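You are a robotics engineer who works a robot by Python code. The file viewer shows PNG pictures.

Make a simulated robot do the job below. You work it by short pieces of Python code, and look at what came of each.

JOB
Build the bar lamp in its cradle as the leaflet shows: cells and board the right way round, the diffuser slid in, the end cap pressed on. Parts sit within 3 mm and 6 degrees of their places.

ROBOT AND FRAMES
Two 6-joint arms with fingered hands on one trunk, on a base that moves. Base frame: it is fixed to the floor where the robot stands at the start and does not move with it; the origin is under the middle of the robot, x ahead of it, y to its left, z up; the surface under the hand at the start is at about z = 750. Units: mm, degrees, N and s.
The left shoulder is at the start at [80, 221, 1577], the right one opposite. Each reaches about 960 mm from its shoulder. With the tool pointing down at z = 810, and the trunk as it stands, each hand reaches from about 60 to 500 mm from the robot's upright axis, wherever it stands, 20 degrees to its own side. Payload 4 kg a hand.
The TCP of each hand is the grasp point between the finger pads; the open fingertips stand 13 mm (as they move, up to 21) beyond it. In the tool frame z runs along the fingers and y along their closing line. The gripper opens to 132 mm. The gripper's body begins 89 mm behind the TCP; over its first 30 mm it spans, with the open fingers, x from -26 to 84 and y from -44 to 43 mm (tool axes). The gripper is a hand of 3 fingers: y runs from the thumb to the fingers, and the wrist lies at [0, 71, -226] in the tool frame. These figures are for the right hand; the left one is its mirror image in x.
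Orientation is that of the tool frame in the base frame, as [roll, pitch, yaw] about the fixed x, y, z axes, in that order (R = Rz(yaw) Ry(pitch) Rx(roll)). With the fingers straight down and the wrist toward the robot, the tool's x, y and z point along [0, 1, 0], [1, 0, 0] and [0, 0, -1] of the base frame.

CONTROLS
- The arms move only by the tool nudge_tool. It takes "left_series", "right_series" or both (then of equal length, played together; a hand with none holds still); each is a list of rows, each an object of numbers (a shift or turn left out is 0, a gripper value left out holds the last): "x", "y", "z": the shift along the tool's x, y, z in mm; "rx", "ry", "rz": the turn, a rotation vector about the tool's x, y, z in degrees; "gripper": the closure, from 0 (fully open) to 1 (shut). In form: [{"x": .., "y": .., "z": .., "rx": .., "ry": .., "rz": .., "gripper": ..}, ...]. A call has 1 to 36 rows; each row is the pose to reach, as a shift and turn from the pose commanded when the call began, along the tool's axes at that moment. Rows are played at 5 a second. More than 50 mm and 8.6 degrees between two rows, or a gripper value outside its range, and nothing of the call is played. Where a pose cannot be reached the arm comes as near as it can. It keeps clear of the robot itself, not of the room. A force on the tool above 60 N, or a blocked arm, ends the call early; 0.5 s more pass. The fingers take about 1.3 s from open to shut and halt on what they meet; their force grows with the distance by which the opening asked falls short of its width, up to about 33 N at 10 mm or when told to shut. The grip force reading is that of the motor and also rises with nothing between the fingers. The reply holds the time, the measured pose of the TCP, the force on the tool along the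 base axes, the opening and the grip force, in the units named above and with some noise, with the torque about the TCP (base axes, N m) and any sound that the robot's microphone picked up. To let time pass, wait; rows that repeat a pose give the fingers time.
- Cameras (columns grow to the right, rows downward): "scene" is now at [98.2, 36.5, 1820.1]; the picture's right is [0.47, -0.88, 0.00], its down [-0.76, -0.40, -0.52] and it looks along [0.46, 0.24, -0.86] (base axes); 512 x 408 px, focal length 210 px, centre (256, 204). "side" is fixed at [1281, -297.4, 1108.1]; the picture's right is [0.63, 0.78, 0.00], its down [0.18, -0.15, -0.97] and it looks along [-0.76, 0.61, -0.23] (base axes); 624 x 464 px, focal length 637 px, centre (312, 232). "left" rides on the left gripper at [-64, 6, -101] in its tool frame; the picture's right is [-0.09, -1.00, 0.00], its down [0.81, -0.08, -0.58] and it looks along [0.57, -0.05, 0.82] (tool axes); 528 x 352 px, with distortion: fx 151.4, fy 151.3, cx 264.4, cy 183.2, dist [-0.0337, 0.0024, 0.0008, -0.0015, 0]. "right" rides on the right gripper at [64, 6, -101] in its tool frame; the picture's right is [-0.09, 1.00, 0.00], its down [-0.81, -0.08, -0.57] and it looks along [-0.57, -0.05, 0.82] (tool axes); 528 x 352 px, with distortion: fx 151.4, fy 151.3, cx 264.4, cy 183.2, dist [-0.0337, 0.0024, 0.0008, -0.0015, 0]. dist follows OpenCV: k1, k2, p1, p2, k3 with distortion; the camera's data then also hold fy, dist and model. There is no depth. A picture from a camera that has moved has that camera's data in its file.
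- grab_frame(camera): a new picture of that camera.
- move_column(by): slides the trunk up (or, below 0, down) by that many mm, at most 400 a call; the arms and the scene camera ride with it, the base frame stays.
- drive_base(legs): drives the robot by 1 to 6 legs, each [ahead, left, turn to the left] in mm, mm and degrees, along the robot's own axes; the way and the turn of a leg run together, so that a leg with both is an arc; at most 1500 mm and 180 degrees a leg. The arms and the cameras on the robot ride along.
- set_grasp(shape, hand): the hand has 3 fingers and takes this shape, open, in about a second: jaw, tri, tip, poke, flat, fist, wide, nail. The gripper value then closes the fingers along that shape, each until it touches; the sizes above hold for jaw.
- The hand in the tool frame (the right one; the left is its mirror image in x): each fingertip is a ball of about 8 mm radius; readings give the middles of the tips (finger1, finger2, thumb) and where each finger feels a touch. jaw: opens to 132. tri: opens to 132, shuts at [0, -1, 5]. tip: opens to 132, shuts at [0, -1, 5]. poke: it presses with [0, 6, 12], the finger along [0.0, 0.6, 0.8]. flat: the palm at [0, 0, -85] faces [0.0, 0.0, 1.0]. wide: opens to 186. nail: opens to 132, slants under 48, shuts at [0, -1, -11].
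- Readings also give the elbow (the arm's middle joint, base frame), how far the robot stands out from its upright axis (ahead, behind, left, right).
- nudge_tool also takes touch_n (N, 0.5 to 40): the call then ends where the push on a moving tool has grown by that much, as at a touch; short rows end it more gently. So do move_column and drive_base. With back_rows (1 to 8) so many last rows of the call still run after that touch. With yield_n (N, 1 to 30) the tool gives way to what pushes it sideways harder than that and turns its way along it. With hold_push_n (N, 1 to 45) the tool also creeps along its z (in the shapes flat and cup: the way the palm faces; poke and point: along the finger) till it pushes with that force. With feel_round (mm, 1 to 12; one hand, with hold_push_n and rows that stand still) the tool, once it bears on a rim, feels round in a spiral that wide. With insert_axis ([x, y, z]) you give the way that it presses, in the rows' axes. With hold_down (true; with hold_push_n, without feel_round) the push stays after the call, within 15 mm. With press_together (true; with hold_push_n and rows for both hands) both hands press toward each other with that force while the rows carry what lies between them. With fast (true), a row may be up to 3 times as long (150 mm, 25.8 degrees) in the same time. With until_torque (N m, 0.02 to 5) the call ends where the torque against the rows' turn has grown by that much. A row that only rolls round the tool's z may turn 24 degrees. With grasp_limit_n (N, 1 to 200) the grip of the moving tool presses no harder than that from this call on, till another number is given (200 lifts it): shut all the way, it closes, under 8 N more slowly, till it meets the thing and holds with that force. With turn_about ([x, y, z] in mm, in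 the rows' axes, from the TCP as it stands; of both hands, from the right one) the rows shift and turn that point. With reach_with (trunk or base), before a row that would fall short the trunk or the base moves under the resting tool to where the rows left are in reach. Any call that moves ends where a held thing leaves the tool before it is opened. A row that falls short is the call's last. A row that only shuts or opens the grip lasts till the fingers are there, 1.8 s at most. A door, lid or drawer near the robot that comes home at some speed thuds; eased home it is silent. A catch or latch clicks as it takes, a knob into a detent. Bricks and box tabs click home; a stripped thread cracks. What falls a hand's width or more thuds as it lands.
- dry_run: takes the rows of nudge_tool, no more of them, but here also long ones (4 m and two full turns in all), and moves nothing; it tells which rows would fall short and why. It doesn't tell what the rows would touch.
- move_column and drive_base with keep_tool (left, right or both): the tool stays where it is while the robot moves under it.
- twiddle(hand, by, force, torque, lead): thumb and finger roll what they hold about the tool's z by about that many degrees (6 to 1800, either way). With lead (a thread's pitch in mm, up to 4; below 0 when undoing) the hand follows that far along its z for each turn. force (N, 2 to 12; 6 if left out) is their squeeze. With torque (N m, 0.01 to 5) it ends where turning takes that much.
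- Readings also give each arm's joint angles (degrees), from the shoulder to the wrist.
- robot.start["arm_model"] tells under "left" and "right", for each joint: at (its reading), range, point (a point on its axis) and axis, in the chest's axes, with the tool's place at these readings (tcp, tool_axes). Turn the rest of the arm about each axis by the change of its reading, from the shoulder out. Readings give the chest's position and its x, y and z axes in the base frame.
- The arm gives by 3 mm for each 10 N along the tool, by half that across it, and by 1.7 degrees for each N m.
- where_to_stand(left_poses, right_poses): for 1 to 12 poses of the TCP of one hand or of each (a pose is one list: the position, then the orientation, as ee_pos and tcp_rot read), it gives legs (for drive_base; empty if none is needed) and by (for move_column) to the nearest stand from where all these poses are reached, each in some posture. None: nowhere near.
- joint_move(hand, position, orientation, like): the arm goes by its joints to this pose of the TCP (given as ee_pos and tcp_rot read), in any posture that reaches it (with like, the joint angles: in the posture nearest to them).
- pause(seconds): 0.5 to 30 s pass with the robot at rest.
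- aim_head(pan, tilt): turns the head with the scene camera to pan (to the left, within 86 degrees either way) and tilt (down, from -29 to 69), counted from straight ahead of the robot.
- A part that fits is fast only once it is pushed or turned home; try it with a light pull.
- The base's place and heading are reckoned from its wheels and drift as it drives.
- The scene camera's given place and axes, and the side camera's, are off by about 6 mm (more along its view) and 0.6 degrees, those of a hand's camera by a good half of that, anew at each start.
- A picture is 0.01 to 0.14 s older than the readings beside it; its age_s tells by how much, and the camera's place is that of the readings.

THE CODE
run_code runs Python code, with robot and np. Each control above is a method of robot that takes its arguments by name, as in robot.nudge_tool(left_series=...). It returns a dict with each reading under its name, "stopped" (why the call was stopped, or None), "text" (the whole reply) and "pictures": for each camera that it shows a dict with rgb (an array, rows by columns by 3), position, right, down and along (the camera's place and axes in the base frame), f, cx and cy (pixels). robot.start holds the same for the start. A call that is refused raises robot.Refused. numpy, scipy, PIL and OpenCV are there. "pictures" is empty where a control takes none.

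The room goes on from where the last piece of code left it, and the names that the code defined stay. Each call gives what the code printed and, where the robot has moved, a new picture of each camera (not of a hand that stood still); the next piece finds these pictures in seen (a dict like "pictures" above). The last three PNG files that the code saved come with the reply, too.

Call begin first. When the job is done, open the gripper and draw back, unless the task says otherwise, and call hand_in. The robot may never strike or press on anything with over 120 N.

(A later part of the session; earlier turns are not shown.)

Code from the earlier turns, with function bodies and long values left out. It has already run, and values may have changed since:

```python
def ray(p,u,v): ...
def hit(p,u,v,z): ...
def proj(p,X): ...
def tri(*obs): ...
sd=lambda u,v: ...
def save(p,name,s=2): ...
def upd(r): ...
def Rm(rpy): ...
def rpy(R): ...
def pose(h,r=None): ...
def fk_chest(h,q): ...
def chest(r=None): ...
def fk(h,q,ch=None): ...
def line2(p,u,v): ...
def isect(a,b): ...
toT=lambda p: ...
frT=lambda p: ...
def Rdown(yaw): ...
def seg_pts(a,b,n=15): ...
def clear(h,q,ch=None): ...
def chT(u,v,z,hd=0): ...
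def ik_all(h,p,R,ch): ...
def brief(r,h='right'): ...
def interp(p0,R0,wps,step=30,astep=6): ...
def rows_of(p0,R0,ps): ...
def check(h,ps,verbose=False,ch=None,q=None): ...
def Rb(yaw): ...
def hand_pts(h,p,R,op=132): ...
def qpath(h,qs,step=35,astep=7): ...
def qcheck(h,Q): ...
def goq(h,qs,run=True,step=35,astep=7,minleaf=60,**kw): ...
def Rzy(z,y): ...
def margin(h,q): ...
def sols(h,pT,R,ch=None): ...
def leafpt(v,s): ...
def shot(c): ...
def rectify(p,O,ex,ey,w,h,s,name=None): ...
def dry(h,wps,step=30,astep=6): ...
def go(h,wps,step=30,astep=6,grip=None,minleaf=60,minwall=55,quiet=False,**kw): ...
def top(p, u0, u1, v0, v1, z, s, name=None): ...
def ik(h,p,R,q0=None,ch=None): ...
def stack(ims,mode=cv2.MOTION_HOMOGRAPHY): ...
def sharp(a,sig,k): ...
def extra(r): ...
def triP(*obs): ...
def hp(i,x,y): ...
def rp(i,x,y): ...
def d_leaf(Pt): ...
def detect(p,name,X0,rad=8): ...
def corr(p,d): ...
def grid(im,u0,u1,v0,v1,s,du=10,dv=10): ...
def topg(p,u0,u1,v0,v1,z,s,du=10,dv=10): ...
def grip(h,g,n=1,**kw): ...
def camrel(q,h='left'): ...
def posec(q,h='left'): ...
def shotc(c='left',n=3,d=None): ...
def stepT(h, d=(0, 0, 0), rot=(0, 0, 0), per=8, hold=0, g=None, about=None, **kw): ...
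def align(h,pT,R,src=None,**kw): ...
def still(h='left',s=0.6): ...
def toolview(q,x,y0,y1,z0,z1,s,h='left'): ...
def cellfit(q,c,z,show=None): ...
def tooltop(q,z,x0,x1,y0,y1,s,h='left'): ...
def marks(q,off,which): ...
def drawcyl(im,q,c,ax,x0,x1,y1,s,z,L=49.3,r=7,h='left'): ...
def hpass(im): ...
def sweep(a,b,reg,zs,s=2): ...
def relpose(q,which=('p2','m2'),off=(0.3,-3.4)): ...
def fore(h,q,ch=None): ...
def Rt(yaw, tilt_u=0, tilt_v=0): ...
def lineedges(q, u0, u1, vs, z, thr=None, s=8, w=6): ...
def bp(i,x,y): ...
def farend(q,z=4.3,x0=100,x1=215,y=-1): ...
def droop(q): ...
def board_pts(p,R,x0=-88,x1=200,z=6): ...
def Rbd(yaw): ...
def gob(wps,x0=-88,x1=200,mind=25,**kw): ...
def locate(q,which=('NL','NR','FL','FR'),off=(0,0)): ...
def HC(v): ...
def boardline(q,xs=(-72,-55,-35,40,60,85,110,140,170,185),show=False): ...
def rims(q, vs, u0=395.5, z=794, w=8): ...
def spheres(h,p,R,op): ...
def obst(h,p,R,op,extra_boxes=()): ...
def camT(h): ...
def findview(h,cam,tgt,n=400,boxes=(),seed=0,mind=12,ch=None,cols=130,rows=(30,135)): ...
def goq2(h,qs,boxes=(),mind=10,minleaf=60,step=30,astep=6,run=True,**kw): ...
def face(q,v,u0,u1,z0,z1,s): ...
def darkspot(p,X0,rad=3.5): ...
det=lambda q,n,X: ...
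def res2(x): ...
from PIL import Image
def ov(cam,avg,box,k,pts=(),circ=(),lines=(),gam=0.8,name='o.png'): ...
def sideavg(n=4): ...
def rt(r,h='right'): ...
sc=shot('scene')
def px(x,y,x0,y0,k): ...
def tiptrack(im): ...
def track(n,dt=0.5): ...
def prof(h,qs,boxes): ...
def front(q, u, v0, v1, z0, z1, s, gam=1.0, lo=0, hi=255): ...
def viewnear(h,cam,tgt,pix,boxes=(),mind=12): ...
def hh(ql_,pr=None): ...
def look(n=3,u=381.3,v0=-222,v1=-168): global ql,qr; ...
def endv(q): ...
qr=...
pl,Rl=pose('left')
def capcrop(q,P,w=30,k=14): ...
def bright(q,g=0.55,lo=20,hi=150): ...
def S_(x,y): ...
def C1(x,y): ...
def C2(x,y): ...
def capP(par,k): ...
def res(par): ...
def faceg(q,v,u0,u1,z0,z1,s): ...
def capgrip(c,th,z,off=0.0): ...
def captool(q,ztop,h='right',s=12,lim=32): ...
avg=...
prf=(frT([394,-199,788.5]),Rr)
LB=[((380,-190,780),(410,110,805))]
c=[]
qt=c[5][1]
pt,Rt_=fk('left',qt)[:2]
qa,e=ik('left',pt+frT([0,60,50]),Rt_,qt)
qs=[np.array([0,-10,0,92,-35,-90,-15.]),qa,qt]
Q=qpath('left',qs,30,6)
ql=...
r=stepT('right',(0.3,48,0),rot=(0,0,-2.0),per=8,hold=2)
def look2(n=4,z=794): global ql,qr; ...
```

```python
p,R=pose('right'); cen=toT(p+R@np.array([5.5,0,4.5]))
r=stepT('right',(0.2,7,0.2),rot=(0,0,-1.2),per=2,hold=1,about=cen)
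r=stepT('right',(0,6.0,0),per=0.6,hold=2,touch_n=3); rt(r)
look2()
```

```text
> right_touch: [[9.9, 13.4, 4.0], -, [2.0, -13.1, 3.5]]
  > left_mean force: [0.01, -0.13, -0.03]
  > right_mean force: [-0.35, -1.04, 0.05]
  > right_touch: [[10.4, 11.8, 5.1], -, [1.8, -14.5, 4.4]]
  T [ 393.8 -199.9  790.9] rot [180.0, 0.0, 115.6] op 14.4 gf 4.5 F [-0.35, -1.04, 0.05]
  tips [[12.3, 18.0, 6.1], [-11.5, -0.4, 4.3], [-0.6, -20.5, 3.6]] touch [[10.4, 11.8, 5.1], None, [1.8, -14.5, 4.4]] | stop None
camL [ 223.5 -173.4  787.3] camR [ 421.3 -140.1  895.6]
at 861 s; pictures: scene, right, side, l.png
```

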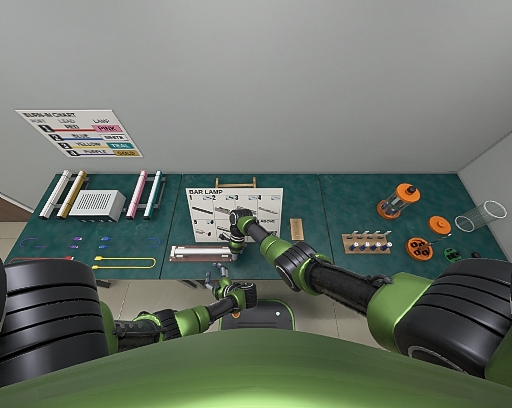

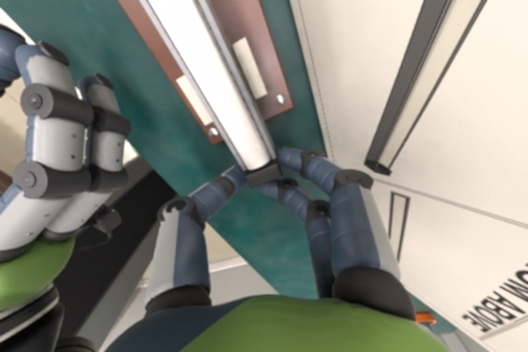

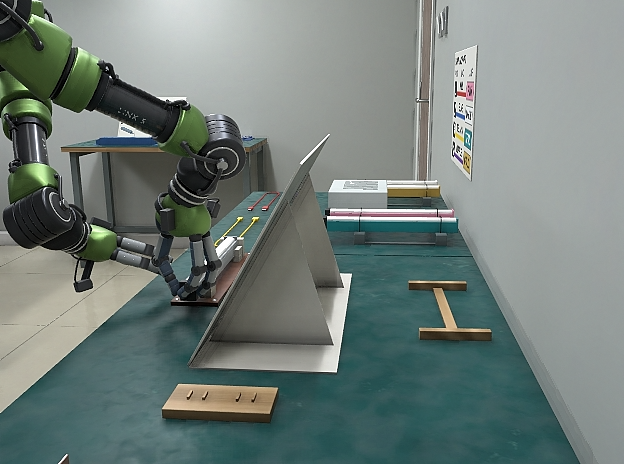

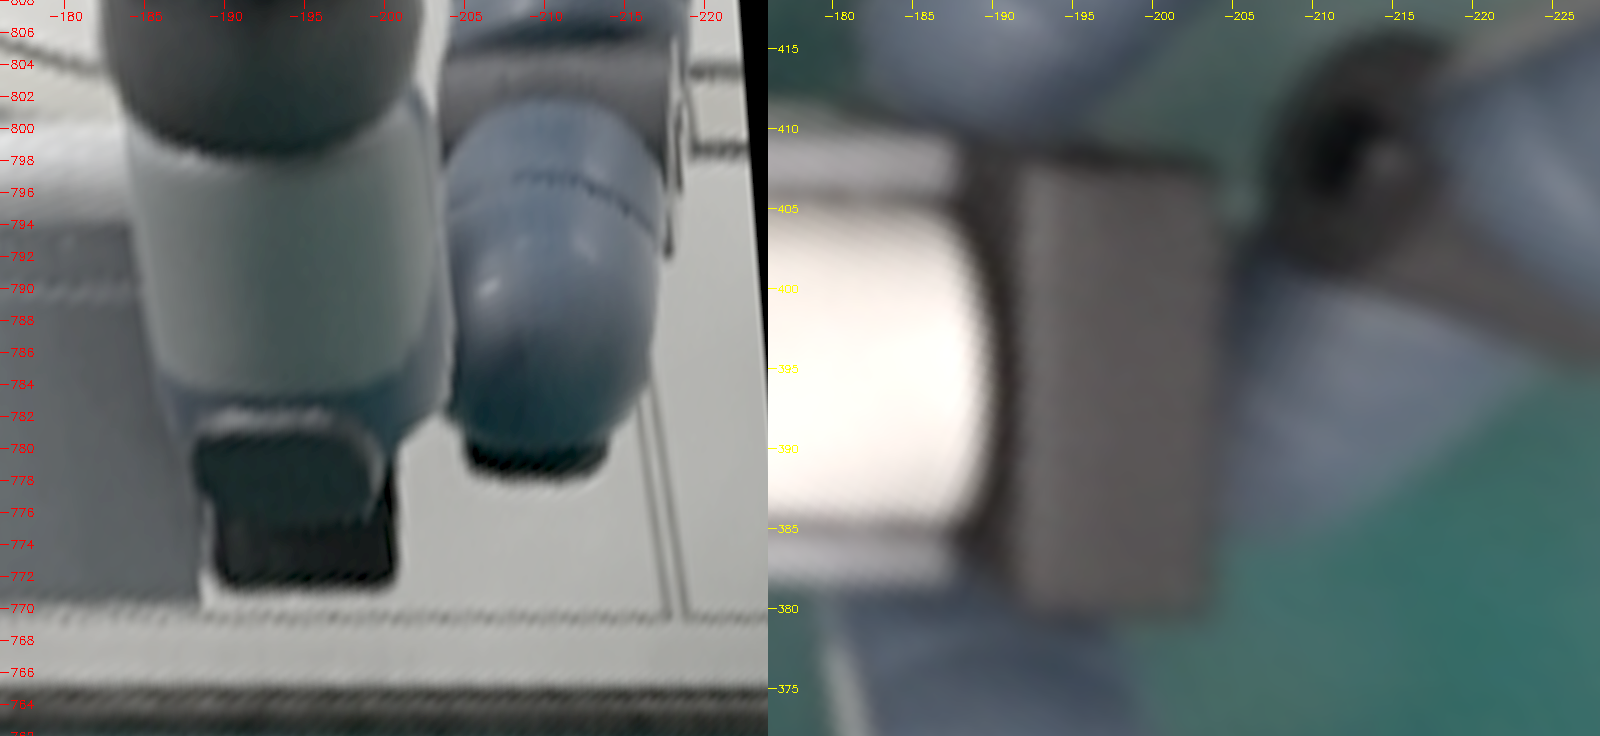

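```python
r=stepT('right',(0,0,-0.8),per=0.4,hold=1); rt(r)
r=stepT('right',(0,4.0,0),per=0.3,hold=2,touch_n=8); rt(r); print(r['text'].split('\n')[-3:])
r=robot.pause(seconds=0.5); upd(r); rt(r); print('F_T',toT(r['right_mean force']))
look2()
```

```text
> right_touch: [[9.5, 11.9, 4.6], -, [2.1, -14.1, 3.8]]
  T [ 393.5 -200.6  789.9] rot [180.0, 0.0, 115.6] op 14.4 gf 5.0 F [-1.5, 0.5, 0.3]
  tips [[12.3, 18.0, 6.1], [-11.5, -0.4, 4.3], [-0.6, -20.5, 3.6]] touch [[9.5, 11.9, 4.6], None, [2.1, -14.1, 3.8]] | stop None
  > left_mean force: [-0.11, 0.23, -0.01]
  > right_mean force: [2.44, -3.63, 0.72]
  > right_touch: [[10.7, 12.6, 4.5], -, [2.1, -13.0, 4.0]]
  T [ 393.6 -197.6  790.4] rot [-179.9, 0.2, 115.6] op 13.0 gf 5.4 F [2.44, -3.63, 0.72]
  tips [[12.3, 18.0, 6.1], [-11.5, -0.4, 4.3], [-0.6, -20.5, 3.6]] touch [[10.7, 12.6, 4.5], None, [2.1, -13.0, 4.0]] | stop None
['chest position: [200.2, -199.5, 1532.7]', 'chest axes: [[0.714, 0.7002, -0.0014], [-0.7002, 0.714, 0.0], [0.001, 0.001, 1.0]]', 'head pan, tilt: [0.1, 60.0]']
  T [ 393.6 -197.6  790.4] rot [-179.9, 0.2, 115.6] op 13.0 gf 4.7 F [3.64, -3.95, 0.38]
  tips [[12.3, 18.0, 6.1], [-11.5, -0.4, 4.3], [-0.6, -20.5, 3.6]] touch [[9.9, 13.0, 4.6], None, [1.8, -13.0, 3.0]] | stop None
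F_T [-0.22 -5.37  0.38]
camL [ 223.4 -173.9  787.4] camR [ 419.  -139.5  894.7]
at 867 s; pictures: scene, side, l.png
```

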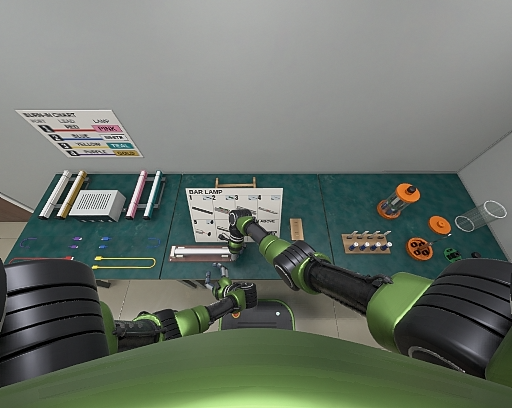

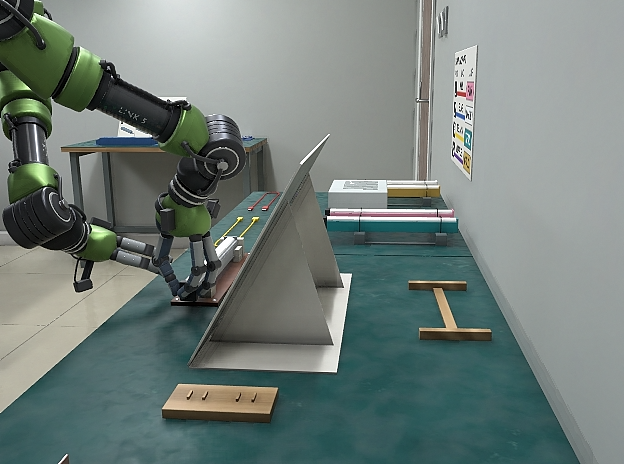

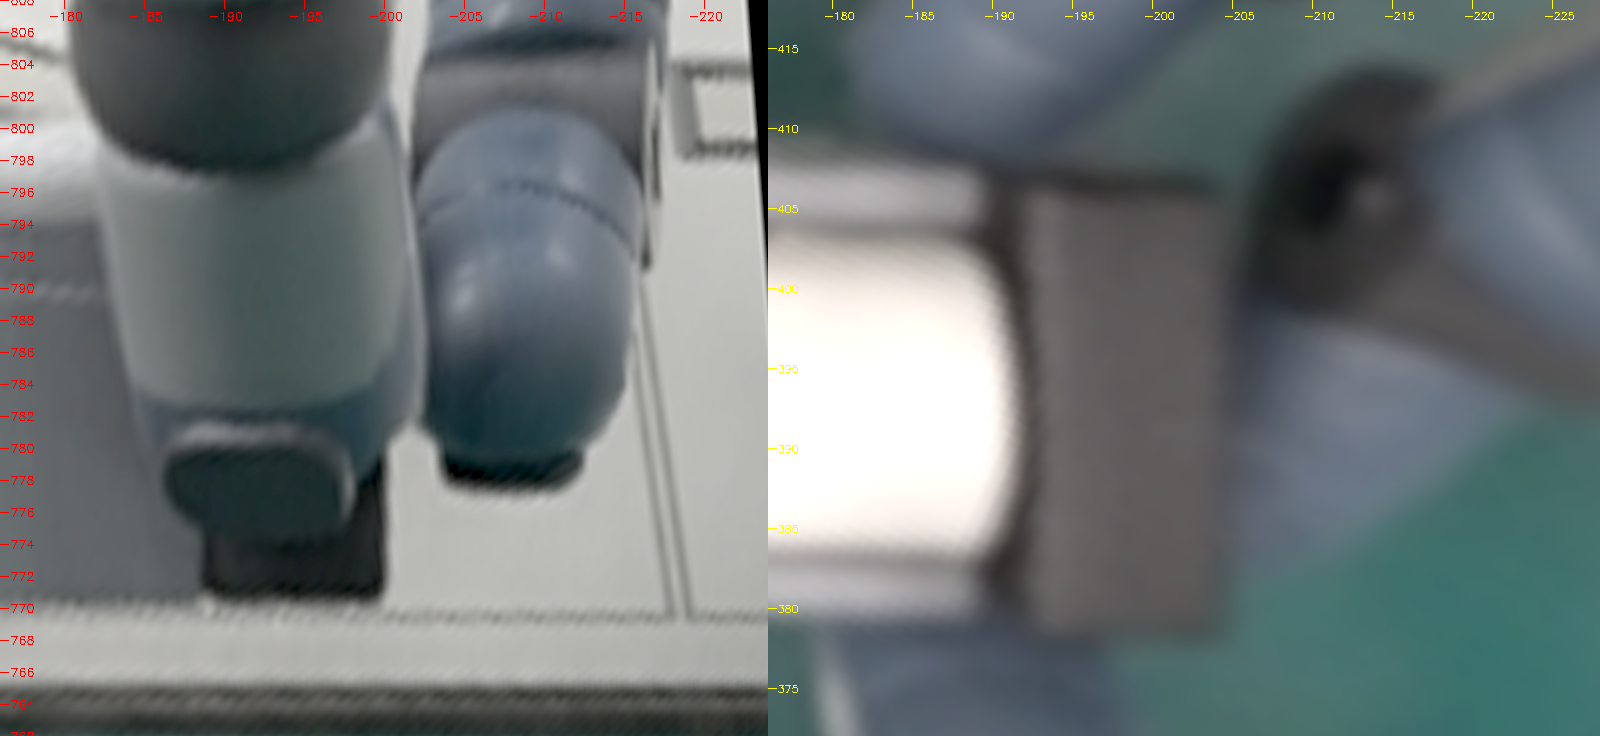

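```python
def extras(r):
    known=('time_s','left_','right_','right joints','left joints','trunk travel','robot x','stands out','chest ','head pan')
    return [l for l in r['text'].split('\n') if not l.startswith(known)]
for i in range(6):
    r=stepT('right',(0,1.2,0),per=0.4,hold=3,touch_n=10)
    F=toT(r.get('right_mean force',r['right_ft_force'])); print(i,np.round(toT(r['right_ee_pos']),1),np.round(F,1),extras(r),[k for k in r if 'sound' in k])
    if F[1]<-17 or r['stopped']: break
look2()
```

```text
> left_mean force: [0.0, 0.04, 0.04]
  > right_mean force: [3.34, -4.32, 1.01]
  > right_touch: [[9.8, 13.8, 4.9], -, [2.2, -13.2, 4.0]]
0 [ 393.6 -197.5  790.3] [-0.7 -5.4  1. ] [] []
  > left_mean force: [0.0, -0.02, -0.33]
  > right_mean force: [4.6, -4.13, 0.68]
  > right_touch: [[10.1, 13.0, 6.2], -, [1.8, -12.7, 4.0]]
1 [ 393.6 -195.7  789.4] [ 0.3 -6.2  0.7] [] []
  > left_mean force: [-0.4, 0.16, -0.23]
  > right_mean force: [4.34, -5.16, 0.6]
  > right_touch: [[10.1, 13.5, 5.6], [-4.7, -3.0, 4.2], [3.2, -13.2, 3.8]]
2 [ 393.9 -196.6  789.7] [-0.6 -6.7  0.6] [] []
  > left_mean force: [0.19, -0.13, -0.19]
  > right_mean force: [5.08, -6.32, 1.01]
  > right_touch: [[10.0, 12.6, 4.6], [-6.0, -2.2, 3.6], [2.4, -12.8, 4.9]]
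3 [ 394.  -194.9  789.9] [-0.9 -8.1  1. ] [] []
  > left_mean force: [0.06, 0.21, 0.0]
  > right_mean force: [7.38, -7.69, 1.73]
  > right_touch: [[9.2, 13.2, 5.4], [-5.5, -1.6, 3.9], [1.8, -12.4, 4.1]]
4 [ 393.2 -195.6  790.3] [ -0.2 -10.7   1.7] [] []
  > left_mean force: [-0.33, -0.16, -0.1]
  > right_mean force: [8.31, -8.97, 2.57]
  > right_touch: [[9.3, 13.0, 5.0], [-6.2, -2.7, 4.8], [2.2, -12.6, 4.6]]
  > heard: snap
5 [ 393.3 -195.3  790.1] [ -0.5 -12.2   2.6] ['heard: snap'] []
camL [ 224.6 -172.9  787. ] camR [ 419.7 -135.8  893.3]
at 877 s; pictures: scene, side, l.png
```

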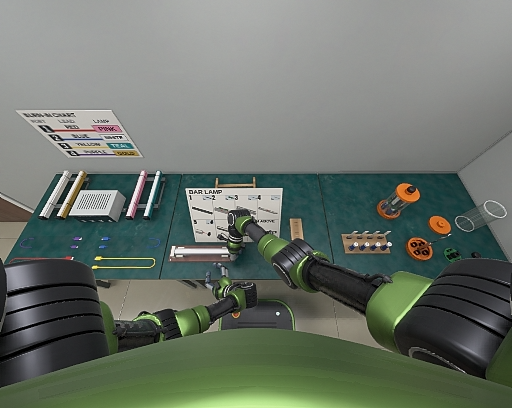

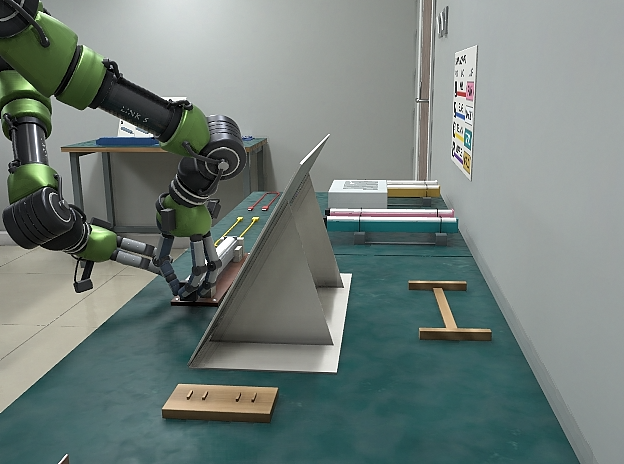

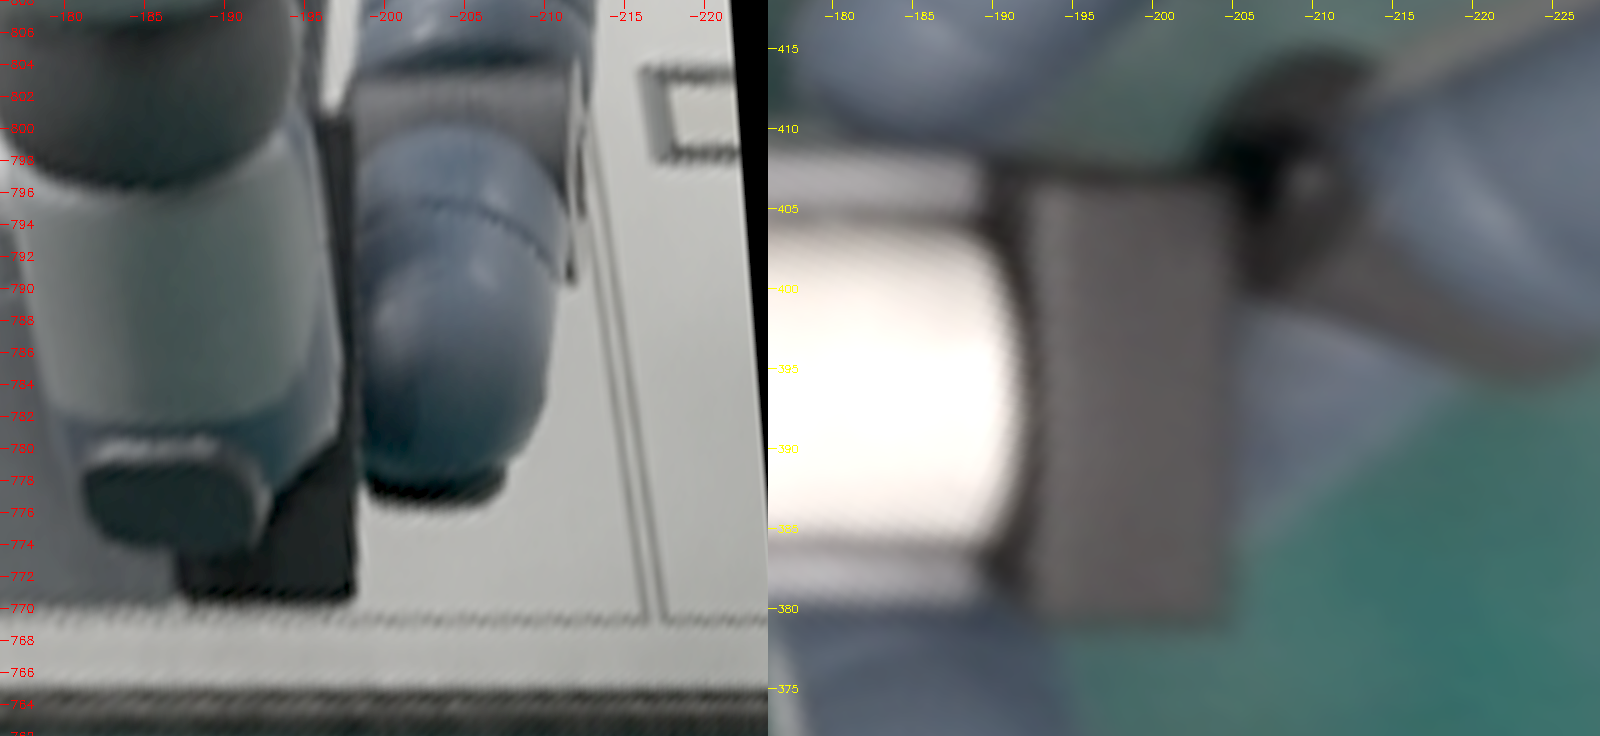

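```python
r=stepT('right',(0,-3.5,0),per=0.7,hold=3)
F=toT(r['right_mean force']); print(np.round(toT(r['right_ee_pos']),1),np.round(F,1),extras(r))
for i in range(8):
    r=stepT('right',(0,-0.8,0),per=0.4,hold=3)
    F=toT(r.get('right_mean force',r['right_ft_force'])); print(i,np.round(toT(r['right_ee_pos']),1),np.round(F,1),extras(r))
    if F[1]>1.8 or r['stopped']: break
look2()
```

```text
> left_mean force: [0.04, -0.32, 0.1]
  > right_mean force: [3.89, -5.98, 1.17]
  > right_touch: [[10.7, 13.2, 4.4], [-6.0, -0.9, 4.3], [1.8, -13.5, 4.1]]
[ 393.3 -196.4  790.1] [-1.5 -7.   1.2] []
  > left_mean force: [-0.06, -0.05, -0.15]
  > right_mean force: [3.14, -3.66, 0.18]
  > right_touch: [[10.3, 13.4, 5.4], [-6.2, -2.2, 4.5], [2.1, -13.3, 4.1]]
0 [ 393.1 -196.6  790.2] [-0.4 -4.8  0.2] []
  > left_mean force: [0.09, -0.49, 0.29]
  > right_mean force: [3.06, -3.03, 0.53]
  > right_touch: [[10.2, 12.9, 5.2], [-5.8, -2.2, 3.8], [2.0, -12.3, 3.9]]
1 [ 393.1 -196.6  790.2] [ 0.  -4.3  0.5] []
  > left_mean force: [-0.13, -0.22, 0.19]
  > right_mean force: [1.69, -1.69, -0.39]
  > right_touch: [[10.2, 13.2, 5.5], [-5.3, -1.6, 3.5], [2.0, -13.6, 4.1]]
2 [ 393.9 -195.7  789.3] [ 0.  -2.4 -0.4] []
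  > left_mean force: [0.31, 0.09, 0.24]
  > right_mean force: [0.23, 0.32, -0.93]
  > right_touch: [[9.1, 12.1, 6.1], [-5.2, -3.1, 3.0], [2.0, -13.7, 3.6]]
3 [ 394.9 -197.1  790.6] [ 0.4  0.1 -0.9] []
  > left_mean force: [-0.24, -0.51, -0.11]
  > right_mean force: [-0.98, 0.08, -0.76]
  > right_touch: [[10.1, 11.7, 4.7], [-5.2, -2.4, 2.6], [2.3, -14.4, 4.1]]
4 [ 394.7 -196.3  790.3] [-0.6  0.7 -0.8] []
  > left_mean force: [0.16, 0.02, -0.16]
  > right_mean force: [-1.7, -0.3, -0.43]
  > right_touch: [[9.8, 12.1, 5.2], [-5.0, -2.3, 2.9], [2.1, -13.7, 3.7]]
5 [ 394.5 -197.5  790.1] [-1.4  1.  -0.4] []
  > left_mean force: [-0.04, -0.14, -0.07]
  > right_mean force: [-0.52, 0.32, 0.45]
  > right_touch: [[8.8, 12.4, 4.9], [-5.2, -1.5, 3.1], [2.2, -13.9, 3.5]]
6 [ 393.6 -199.3  790. ] [-0.1  0.6  0.4] []
  > left_mean force: [-0.45, 0.46, -0.21]
  > right_mean force: [-0.71, 0.37, 1.23]
  > right_touch: [[9.8, 12.6, 4.3], [-4.9, -1.8, 3.0], [2.0, -14.1, 4.5]]
7 [ 393.5 -199.3  790. ] [-0.2  0.8  1.2] []
camL [ 224.  -174.1  787.7] camR [ 419.9 -141.7  894.2]
at 888 s; pictures: scene, right, side, l.png
```

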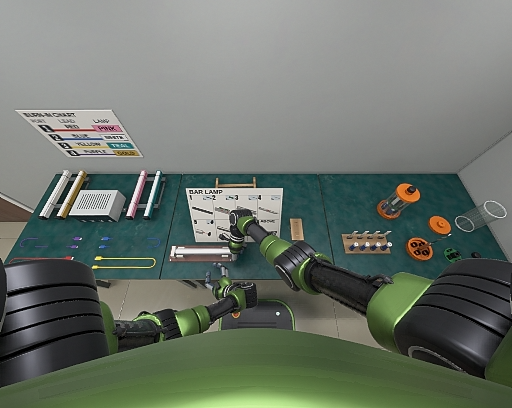

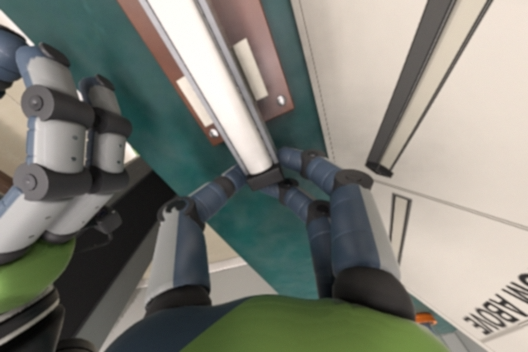

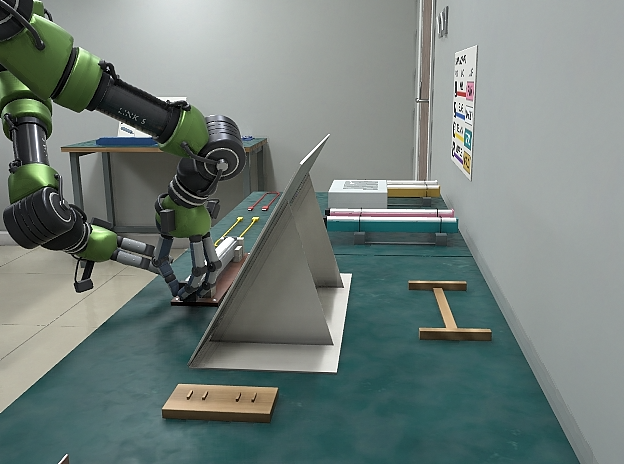

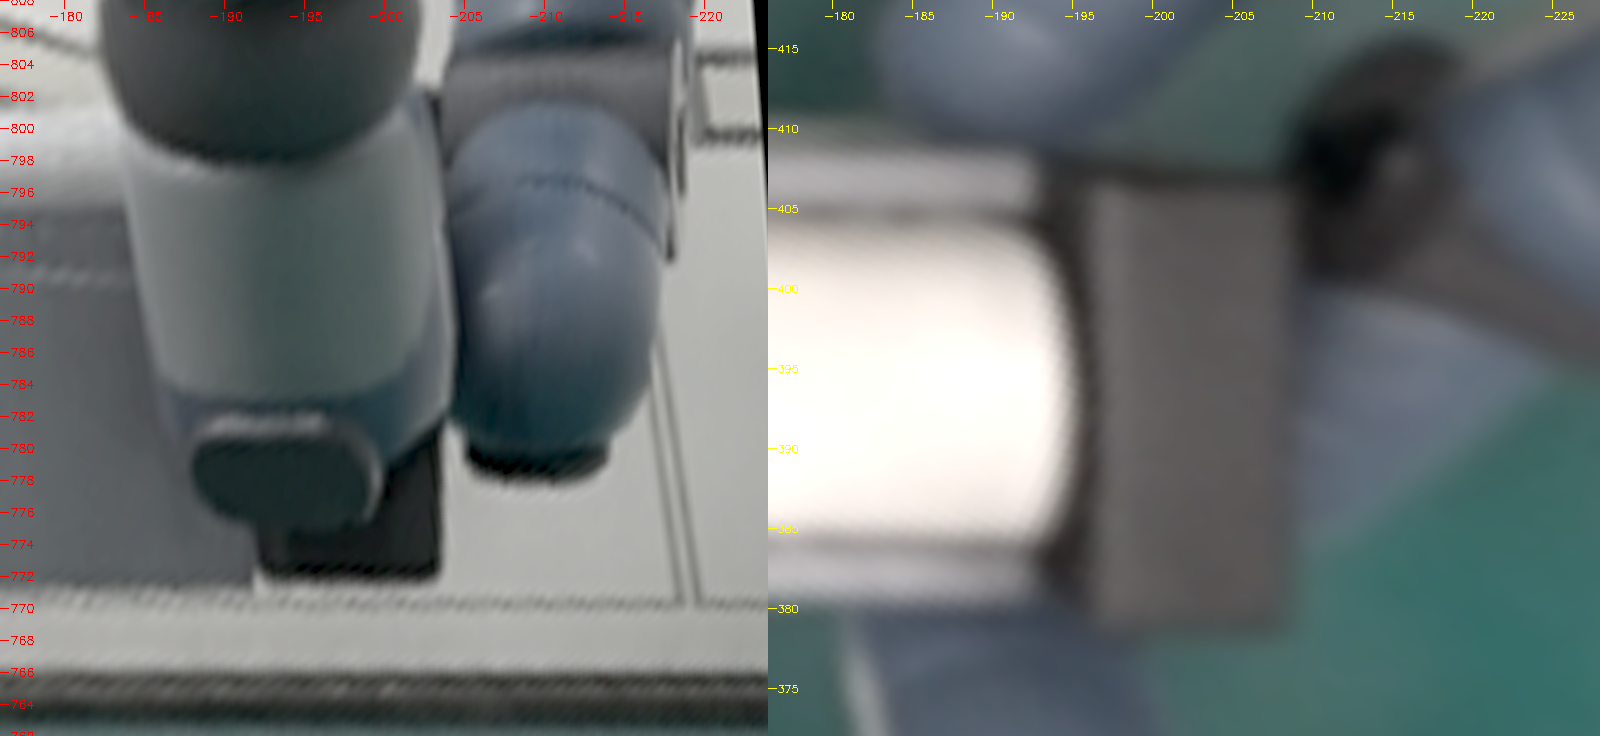

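```python
for i in range(10):
    r=stepT('right',(0,1.0,-0.04),per=0.5,hold=3)
    F=toT(r.get('right_mean force',r['right_ft_force'])); print(i,np.round(toT(r['right_ee_pos']),1),np.round(F,1),extras(r))
    if F[1]<-3.0 or r['stopped']: break
look2()
```

```text
> left_mean force: [0.05, 0.04, -0.29]
  > right_mean force: [0.51, -0.37, -0.06]
  > right_touch: [[9.7, 12.0, 4.8], [-4.8, -2.6, 4.5], [2.3, -14.0, 3.7]]
0 [ 393.6 -198.1  790.2] [ 0.1 -0.6 -0.1] []
  > left_mean force: [0.35, 0.23, 0.36]
  > right_mean force: [-0.23, -0.3, -0.95]
  > right_touch: [[9.8, 12.4, 4.6], [-5.4, -3.1, 4.0], [1.8, -13.8, 4.5]]
1 [ 393.6 -196.4  790.4] [-0.4 -0.  -1. ] []
  > left_mean force: [0.23, 0.37, -0.48]
  > right_mean force: [0.2, -0.07, -0.46]
  > right_touch: [[10.2, 11.4, 5.2], [-5.1, -3.5, 3.9], [1.9, -13.9, 3.9]]
2 [ 393.5 -196.4  790.4] [ 0.1 -0.2 -0.5] []
  > left_mean force: [-0.18, 0.18, -0.03]
  > right_mean force: [0.36, -0.15, -0.82]
  > right_touch: [[9.3, 11.8, 5.3], [-5.3, -3.0, 3.6], [1.6, -14.3, 4.6]]
3 [ 393.4 -195.9  790.5] [ 0.1 -0.4 -0.8] []
  > left_mean force: [0.28, -0.14, -0.48]
  > right_mean force: [2.22, -2.76, 0.26]
  > right_touch: [[9.9, 13.1, 5.8], [-5.1, -2.5, 3.3], [2.0, -13.6, 3.9]]
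4 [ 393.8 -196.1  789.7] [-0.4 -3.5  0.3] []
camL [ 224.1 -174.5  787.8] camR [ 420.8 -138.4  894.4]
at 896 s; pictures: scene, side, l.png
```

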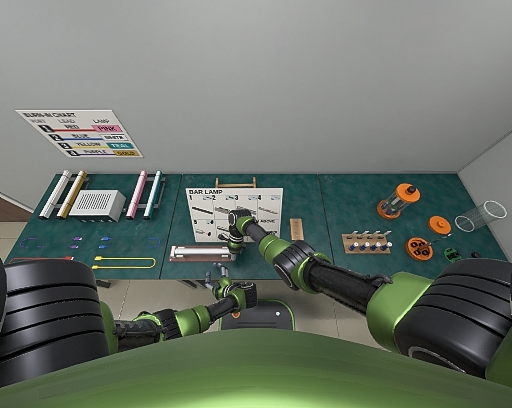

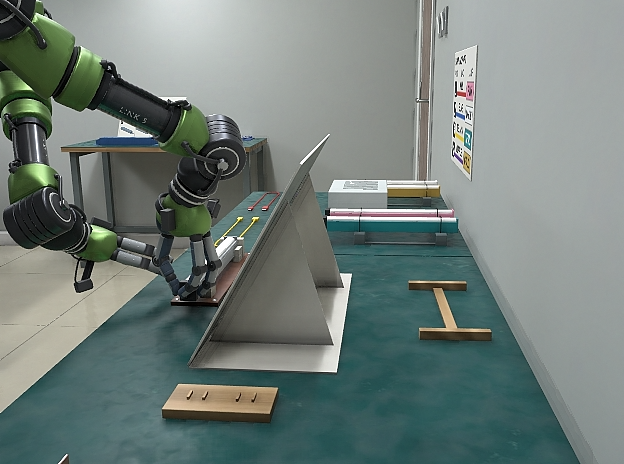

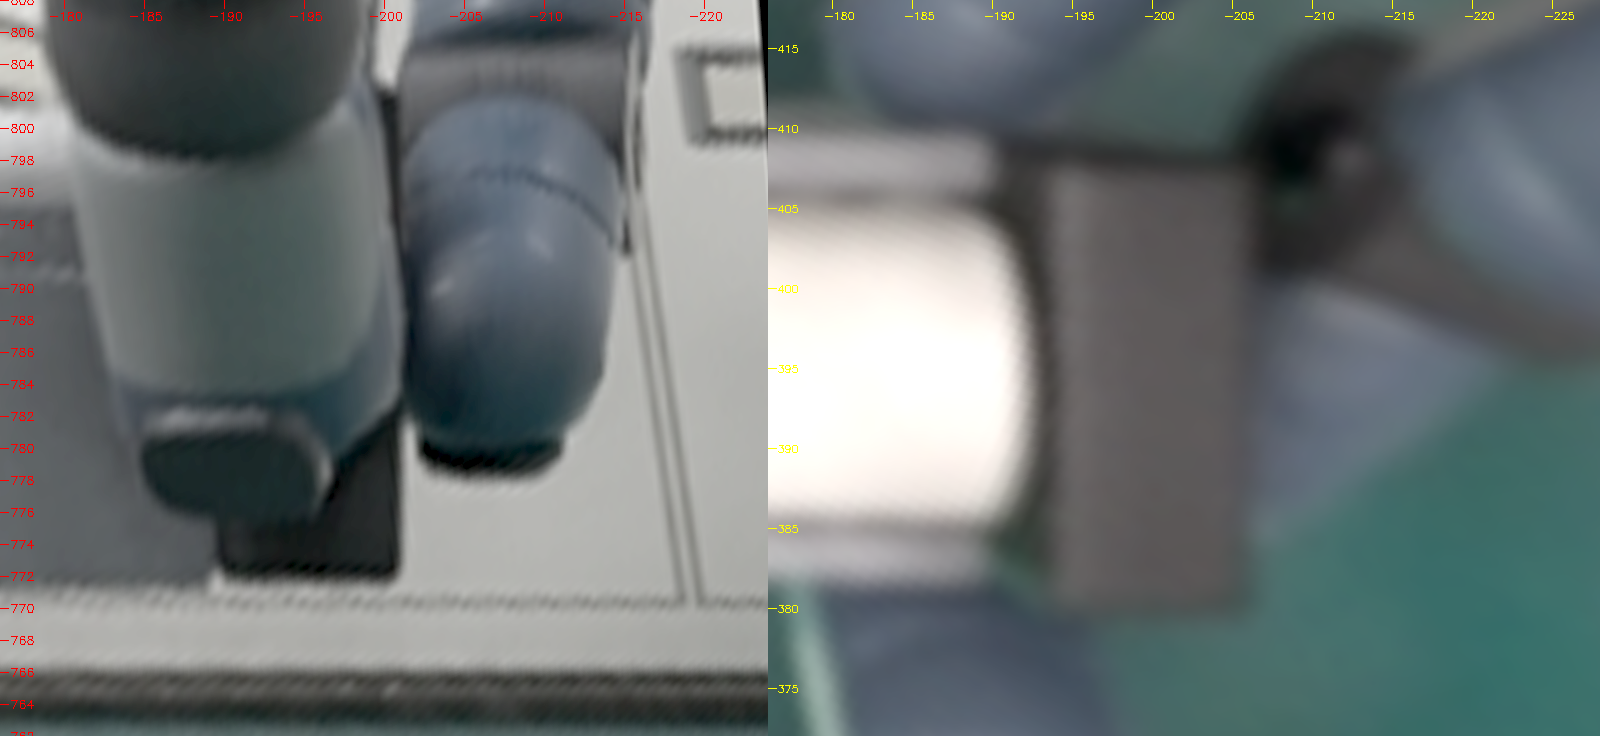

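```python
r=stepT('right',(0,-0.8,0),per=0.4,hold=2)
r=robot.nudge_tool(right_series=[{'gripper':0.8},{'gripper':0.68}]); upd(r); rt(r); print(extras(r))
r=stepT('right',(0,-4,0),per=2,hold=1); rt(r)
r=stepT('right',(0,-6,45),per=5,hold=2); rt(r); print(extras(r))
look2(z=797)
```

```text
> left_mean force: [0.17, -0.02, -0.66]
  > right_mean force: [0.55, -2.57, -0.16]
  > right_touch: [[10.2, 11.5, 5.9], [-5.0, -3.0, 3.6], [1.9, -13.9, 4.0]]
  T [ 394.9 -194.4  790. ] rot [180.0, 0.0, 115.5] op 41.4 gf 0.1 F [0.35, -1.13, 0.17]
  tips [[11.6, 29.0, 6.3], [-11.9, 28.7, 4.5], [0.3, -30.5, 4.0]] touch None | stop None
[]
  T [ 393.6 -199.8  790. ] rot [180.0, 0.0, 115.5] op 41.4 gf 0.1 F [0.3, 0.2, -0.4]
  tips [[11.6, 29.0, 6.3], [-11.9, 28.7, 4.5], [0.3, -30.5, 4.0]] touch None | stop None
  > left_mean force: [-0.47, 0.29, -0.05]
  > right_mean force: [-0.19, -0.48, -0.34]
  T [ 393.2 -206.5  834.1] rot [180.0, 0.0, 115.5] op 41.6 gf 0.0 F [-0.19, -0.48, -0.34]
  tips [[11.6, 29.0, 6.3], [-11.9, 28.7, 4.5], [0.3, -30.5, 4.0]] touch None | stop None
[]
camL [ 224.1 -174.2  787.8] camR [ 421.2 -146.6  940.7]
at 903 s; pictures: scene, right, side, l.png
```

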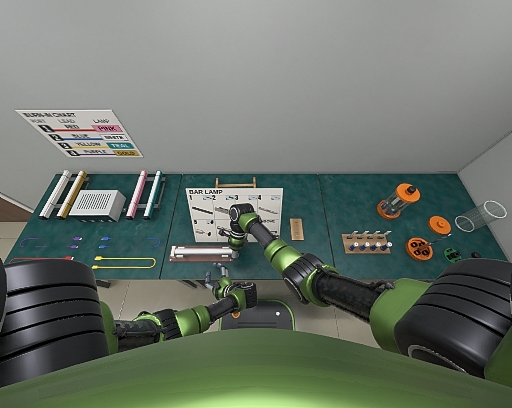

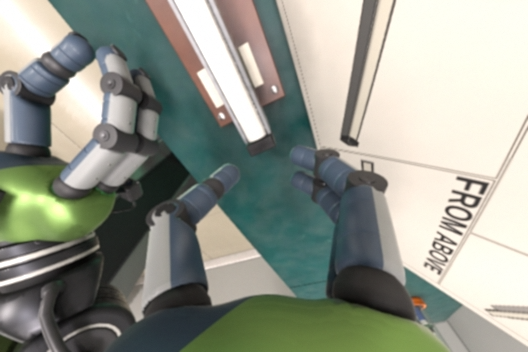

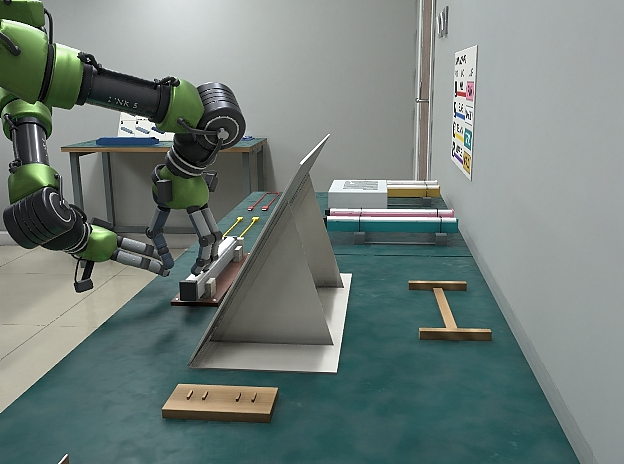

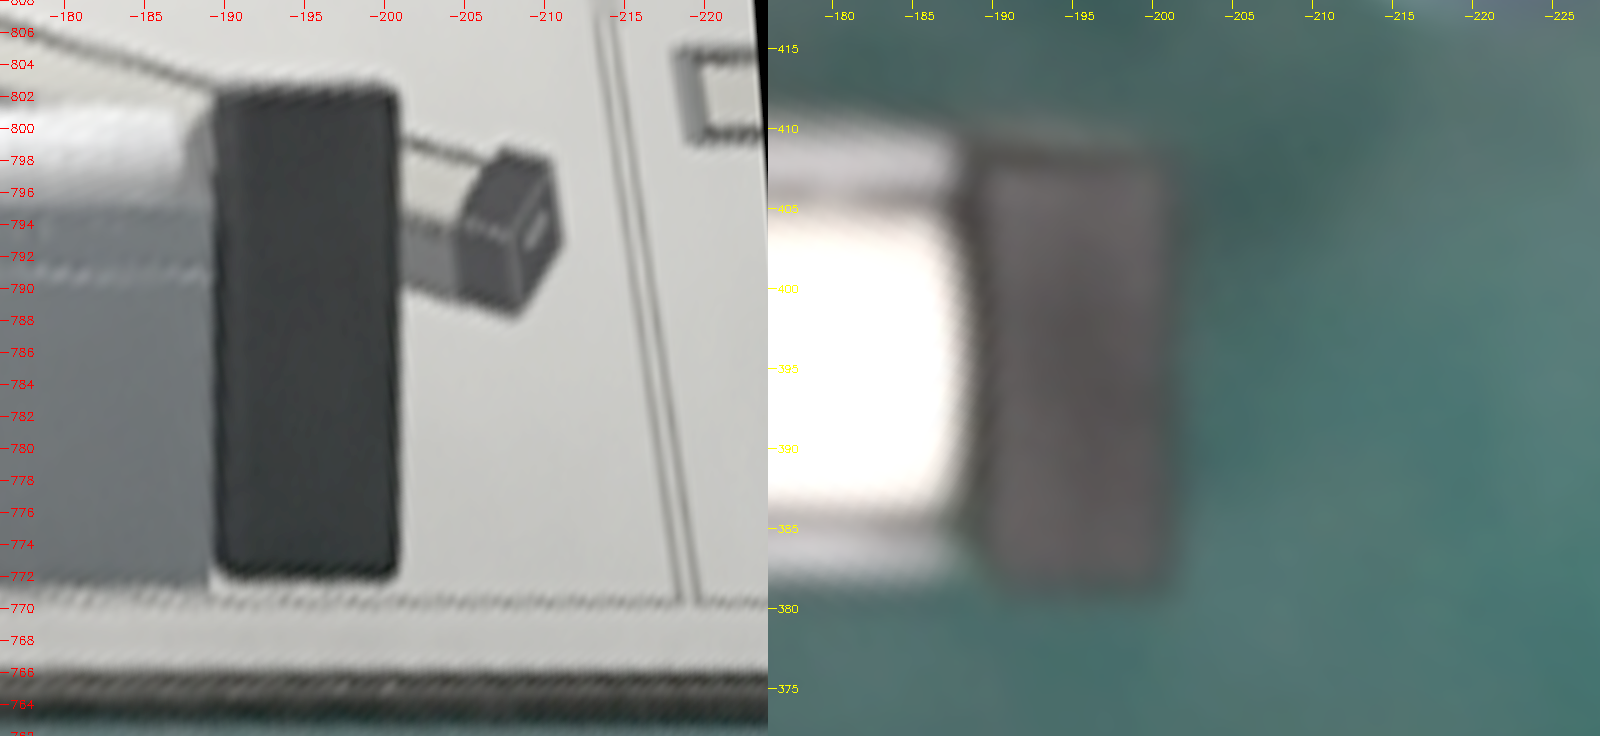

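```python
r=go('right',[(frT([385,-290,870]),Rt(20,0)),(frT([370,-330,900]),Rt(90,0)),(frT([360,-300,900]),Rt(150,0))],step=25,astep=6,minwall=40,minleaf=70)
cf=shotc('right',n=4)
pl,Rl=pose('left'); qa,e=ik('left',pl+frT([0,60,50]),Rl)
qs=[qa,np.array([0,-10,0,92,-35,-90,-15.]),np.array([30,-5,0,100,-28,-82,-60.])]
Q=qpath('left',qs,30,6); print([round(hh(q)) for q in Q])
if min(hh(q) for q in Q)>25:
    r=goq2('left',qs,boxes=[((380,-202,780),(410,110,805))],mind=10)
r=go('right',[(frT([340,-470,980]),Rt(150,0))],step=30,minwall=40,minleaf=70)
r=robot.nudge_tool(left_series=[{'gripper':0.0}],right_series=[{'gripper':0.0}],grasp_limit_n=200); upd(r)
r=robot.pause(seconds=3); upd(r); rt(r); rt(r,'left'); print(extras(r))
sc=shot('scene'); sp,avg=sideavg(3)
Image.fromarray(sc['rgb'][165:290,130:350]).resize((1320,750),Image.LANCZOS).save('a.png')
Image.fromarray(avg[215:320,160:260].astype(np.uint8)).resize((900,945),Image.LANCZOS).save('s.png')
```

```text
{'err': 46.7, 'leaf': 149, 'wall': 449, 'dq': 6, 'q': [-48.0, -8.0, 0.0, 99.0, -39.0, -83.0, -101.0], 'hleaf': 56, 'hu': 443}
Traceback (most recent call last):
  File "code181", line 2, in <module>
    r=go('right',[(frT([385,-290,870]),Rt(20,0)),(frT([370,-330,900]),Rt(90,0)),(frT([360,-300,900]),Rt(150,0))],step=25,astep=6,minwall=40,minleaf=70)
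  File "code15", line 6, in go
    assert c['err']<6 and c['leaf']>=minleaf and c['wall']>=minwall and c['hleaf']>=12 and c['hu']<897,c
           ^^^^^^^^^^^^^^^^^^^^^^^^^^^^^^^^^^^^^^^^^^^^^^^^^^^^^^^^^^^^^^^^^^^^^^^^^^^^^^^^^^^^^^^^^^^
AssertionError: {'err': np.float64(46.7), 'leaf': np.int64(149), 'wall': np.int64(449), 'dq': 6, 'q': array([ -48.,   -8.,    0.,   99.,  -39.,  -83., -101.]), 'hleaf': 56, 'hu': 443}
at 903 s; pictures: none, as the robot has not moved
```

```python
r=go('right',[(frT([392,-250,834]),Rt(15,0)),(frT([385,-290,840]),Rt(70,0)),(frT([370,-320,880]),Rt(130,0))],step=25,astep=6,minwall=40,minleaf=70)
cf=shotc('right',n=4)
pl,Rl=pose('left'); qa,e=ik('left',pl+frT([0,60,50]),Rl)
qs=[qa,np.array([0,-10,0,92,-35,-90,-15.]),np.array([30,-5,0,100,-28,-82,-60.])]
Q=qpath('left',qs,30,6); print([round(hh(q)) for q in Q])
if min(hh(q) for q in Q)>25:
    r=goq2('left',qs,boxes=[((380,-202,780),(410,110,805))],mind=10)
r=go('right',[(frT([350,-470,980]),Rt(150,0))],step=30,minwall=40,minleaf=70)
r=robot.nudge_tool(left_series=[{'gripper':0.0}],right_series=[{'gripper':0.0}],grasp_limit_n=200); upd(r)
r=robot.pause(seconds=3); upd(r); rt(r); rt(r,'left'); print(extras(r))
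sc=shot('scene'); sp,avg=sideavg(3)
Image.fromarray(sc['rgb'][165:290,130:350]).resize((1320,750),Image.LANCZOS).save('a.png')
Image.fromarray(avg[215:320,160:260].astype(np.uint8)).resize((900,945),Image.LANCZOS).save('s.png')
```

```text
{'err': 3.5, 'leaf': 144, 'wall': 447, 'dq': 6, 'q': [-44.0, -5.0, 0.0, 93.0, -40.0, -91.0, -86.0], 'hleaf': 52, 'hu': 444}
Traceback (most recent call last):
  File "code182", line 2, in <module>
    r=go('right',[(frT([392,-250,834]),Rt(15,0)),(frT([385,-290,840]),Rt(70,0)),(frT([370,-320,880]),Rt(130,0))],step=25,astep=6,minwall=40,minleaf=70)
  File "code15", line 8, in go
    d=dry(h,wps,step,astep); assert 'would fall short' not in d['text'],d['text']
                                    ^^^^^^^^^^^^^^^^^^^^^^^^^^^^^^^^^^^
AssertionError: right hand would fall short: row 10, 11, 12, 13 (row 10: joint 5 at its end (1 is at the shoulder); short by 3.0 mm and 3.0 degrees; another posture of the arm reaches the last pose; with reach_with the robot looks for a place from which the rows are in reach)
right fingertips at the last pose, as now bent (base frame): [[459.0, 27.0, 875.0], [461.0, 51.0, 876.0], [518.0, 35.0, 877.0]]
at 903 s; pictures: scene, side
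```

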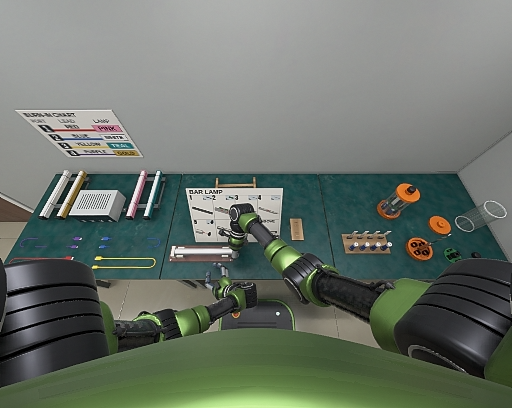

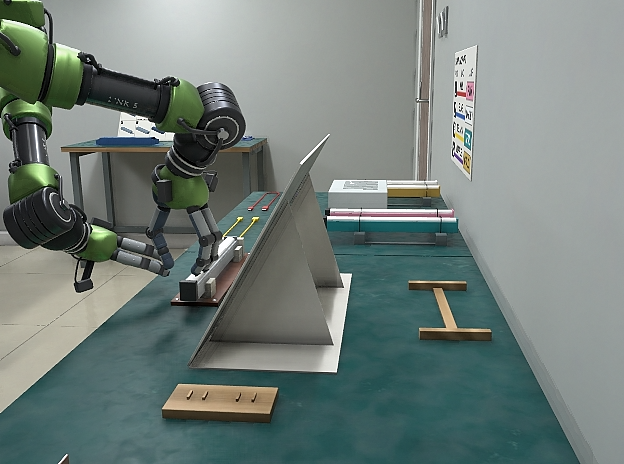

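```python
r=robot.move_column(by=40); upd(r); print(r['right_joint angles'],np.round(toT(r['right_ee_pos'])),np.round(toT(r['left_ee_pos'])))
LB=[((380,-202,780),(410,110,805))]
pl,Rl=pose('left'); qa,e=ik('left',pl+frT([0,60,30]),Rl)
qs=[qa,np.array([0,-10,0,92,-35,-90,-15.]),np.array([30,-5,0,100,-28,-82,-60.])]
Q=qpath('left',qs,30,6); print([round(hh(q)) for q in Q],np.round(np.min(Q,0)))
if min(hh(q) for q in Q)>20:
    r=goq2('left',qs,boxes=LB,mind=10)
qr_=[np.array([-30,5,0,75,5,-100,5.]),np.array([-20,-10,0,100,-25,-75,-90.])]
r=goq2('right',qr_,boxes=LB,mind=20,minleaf=70)
r=robot.nudge_tool(left_series=[{'gripper':0.0}],right_series=[{'gripper':0.0}],grasp_limit_n=200); upd(r)
r=robot.pause(seconds=3); upd(r); rt(r); rt(r,'left'); print(extras(r))
sc=shot('scene'); sp,avg=sideavg(3)
Image.fromarray(sc['rgb'][165:290,130:350]).resize((1320,750),Image.LANCZOS).save('a.png')
Image.fromarray(avg[215:320,160:260].astype(np.uint8)).resize((900,945),Image.LANCZOS).save('s.png')
```

```text
[-36.1, 17.6, 0.0, 57.8, 32.2, -99.3, 53.4] [ 393. -206.  874.] [309. -83. 834.]
[61, 74, 89, 75, 52, 31, 15, 8, 6, 16, 36, 63, 78, 96, 118, 142, 168, 196, 225] [ -56.  -21.    0.   67.  -43. -101.  -60.]
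n 26 obst 41 arm [172 455]
right T [ 430.27 -385.73  926.9 ] rpyT [ 165.7   13.7 -154. ] F [ 0.   -0.14  0.1 ] op 41.6 gf 0.0 q [-20.2, -9.9, 0.0, 99.9, -25.1, -74.9, -90.0] stop None
  T [ 430.5 -385.5  926.7] rot [165.8, 13.6, -108.9] op 131.4 gf 0.1 F [-0.06, 0.06, -0.13]
  tips [[11.6, 73.7, 5.0], [-11.9, 74.0, 5.1], [0.1, -74.9, 3.9]] touch None | stop None
  T [310.  -83.4 834.8] rot [151.7, -59.0, 111.7] op 130.9 gf 0.1 F [0.09, -0.11, 0.06]
  tips [[-13.0, 74.0, 5.6], [11.8, 73.6, 4.6], [0.4, -75.3, 4.0]] touch None | stop None
[]
at 916 s; pictures: scene, right, left, side, a.png, s.png
```

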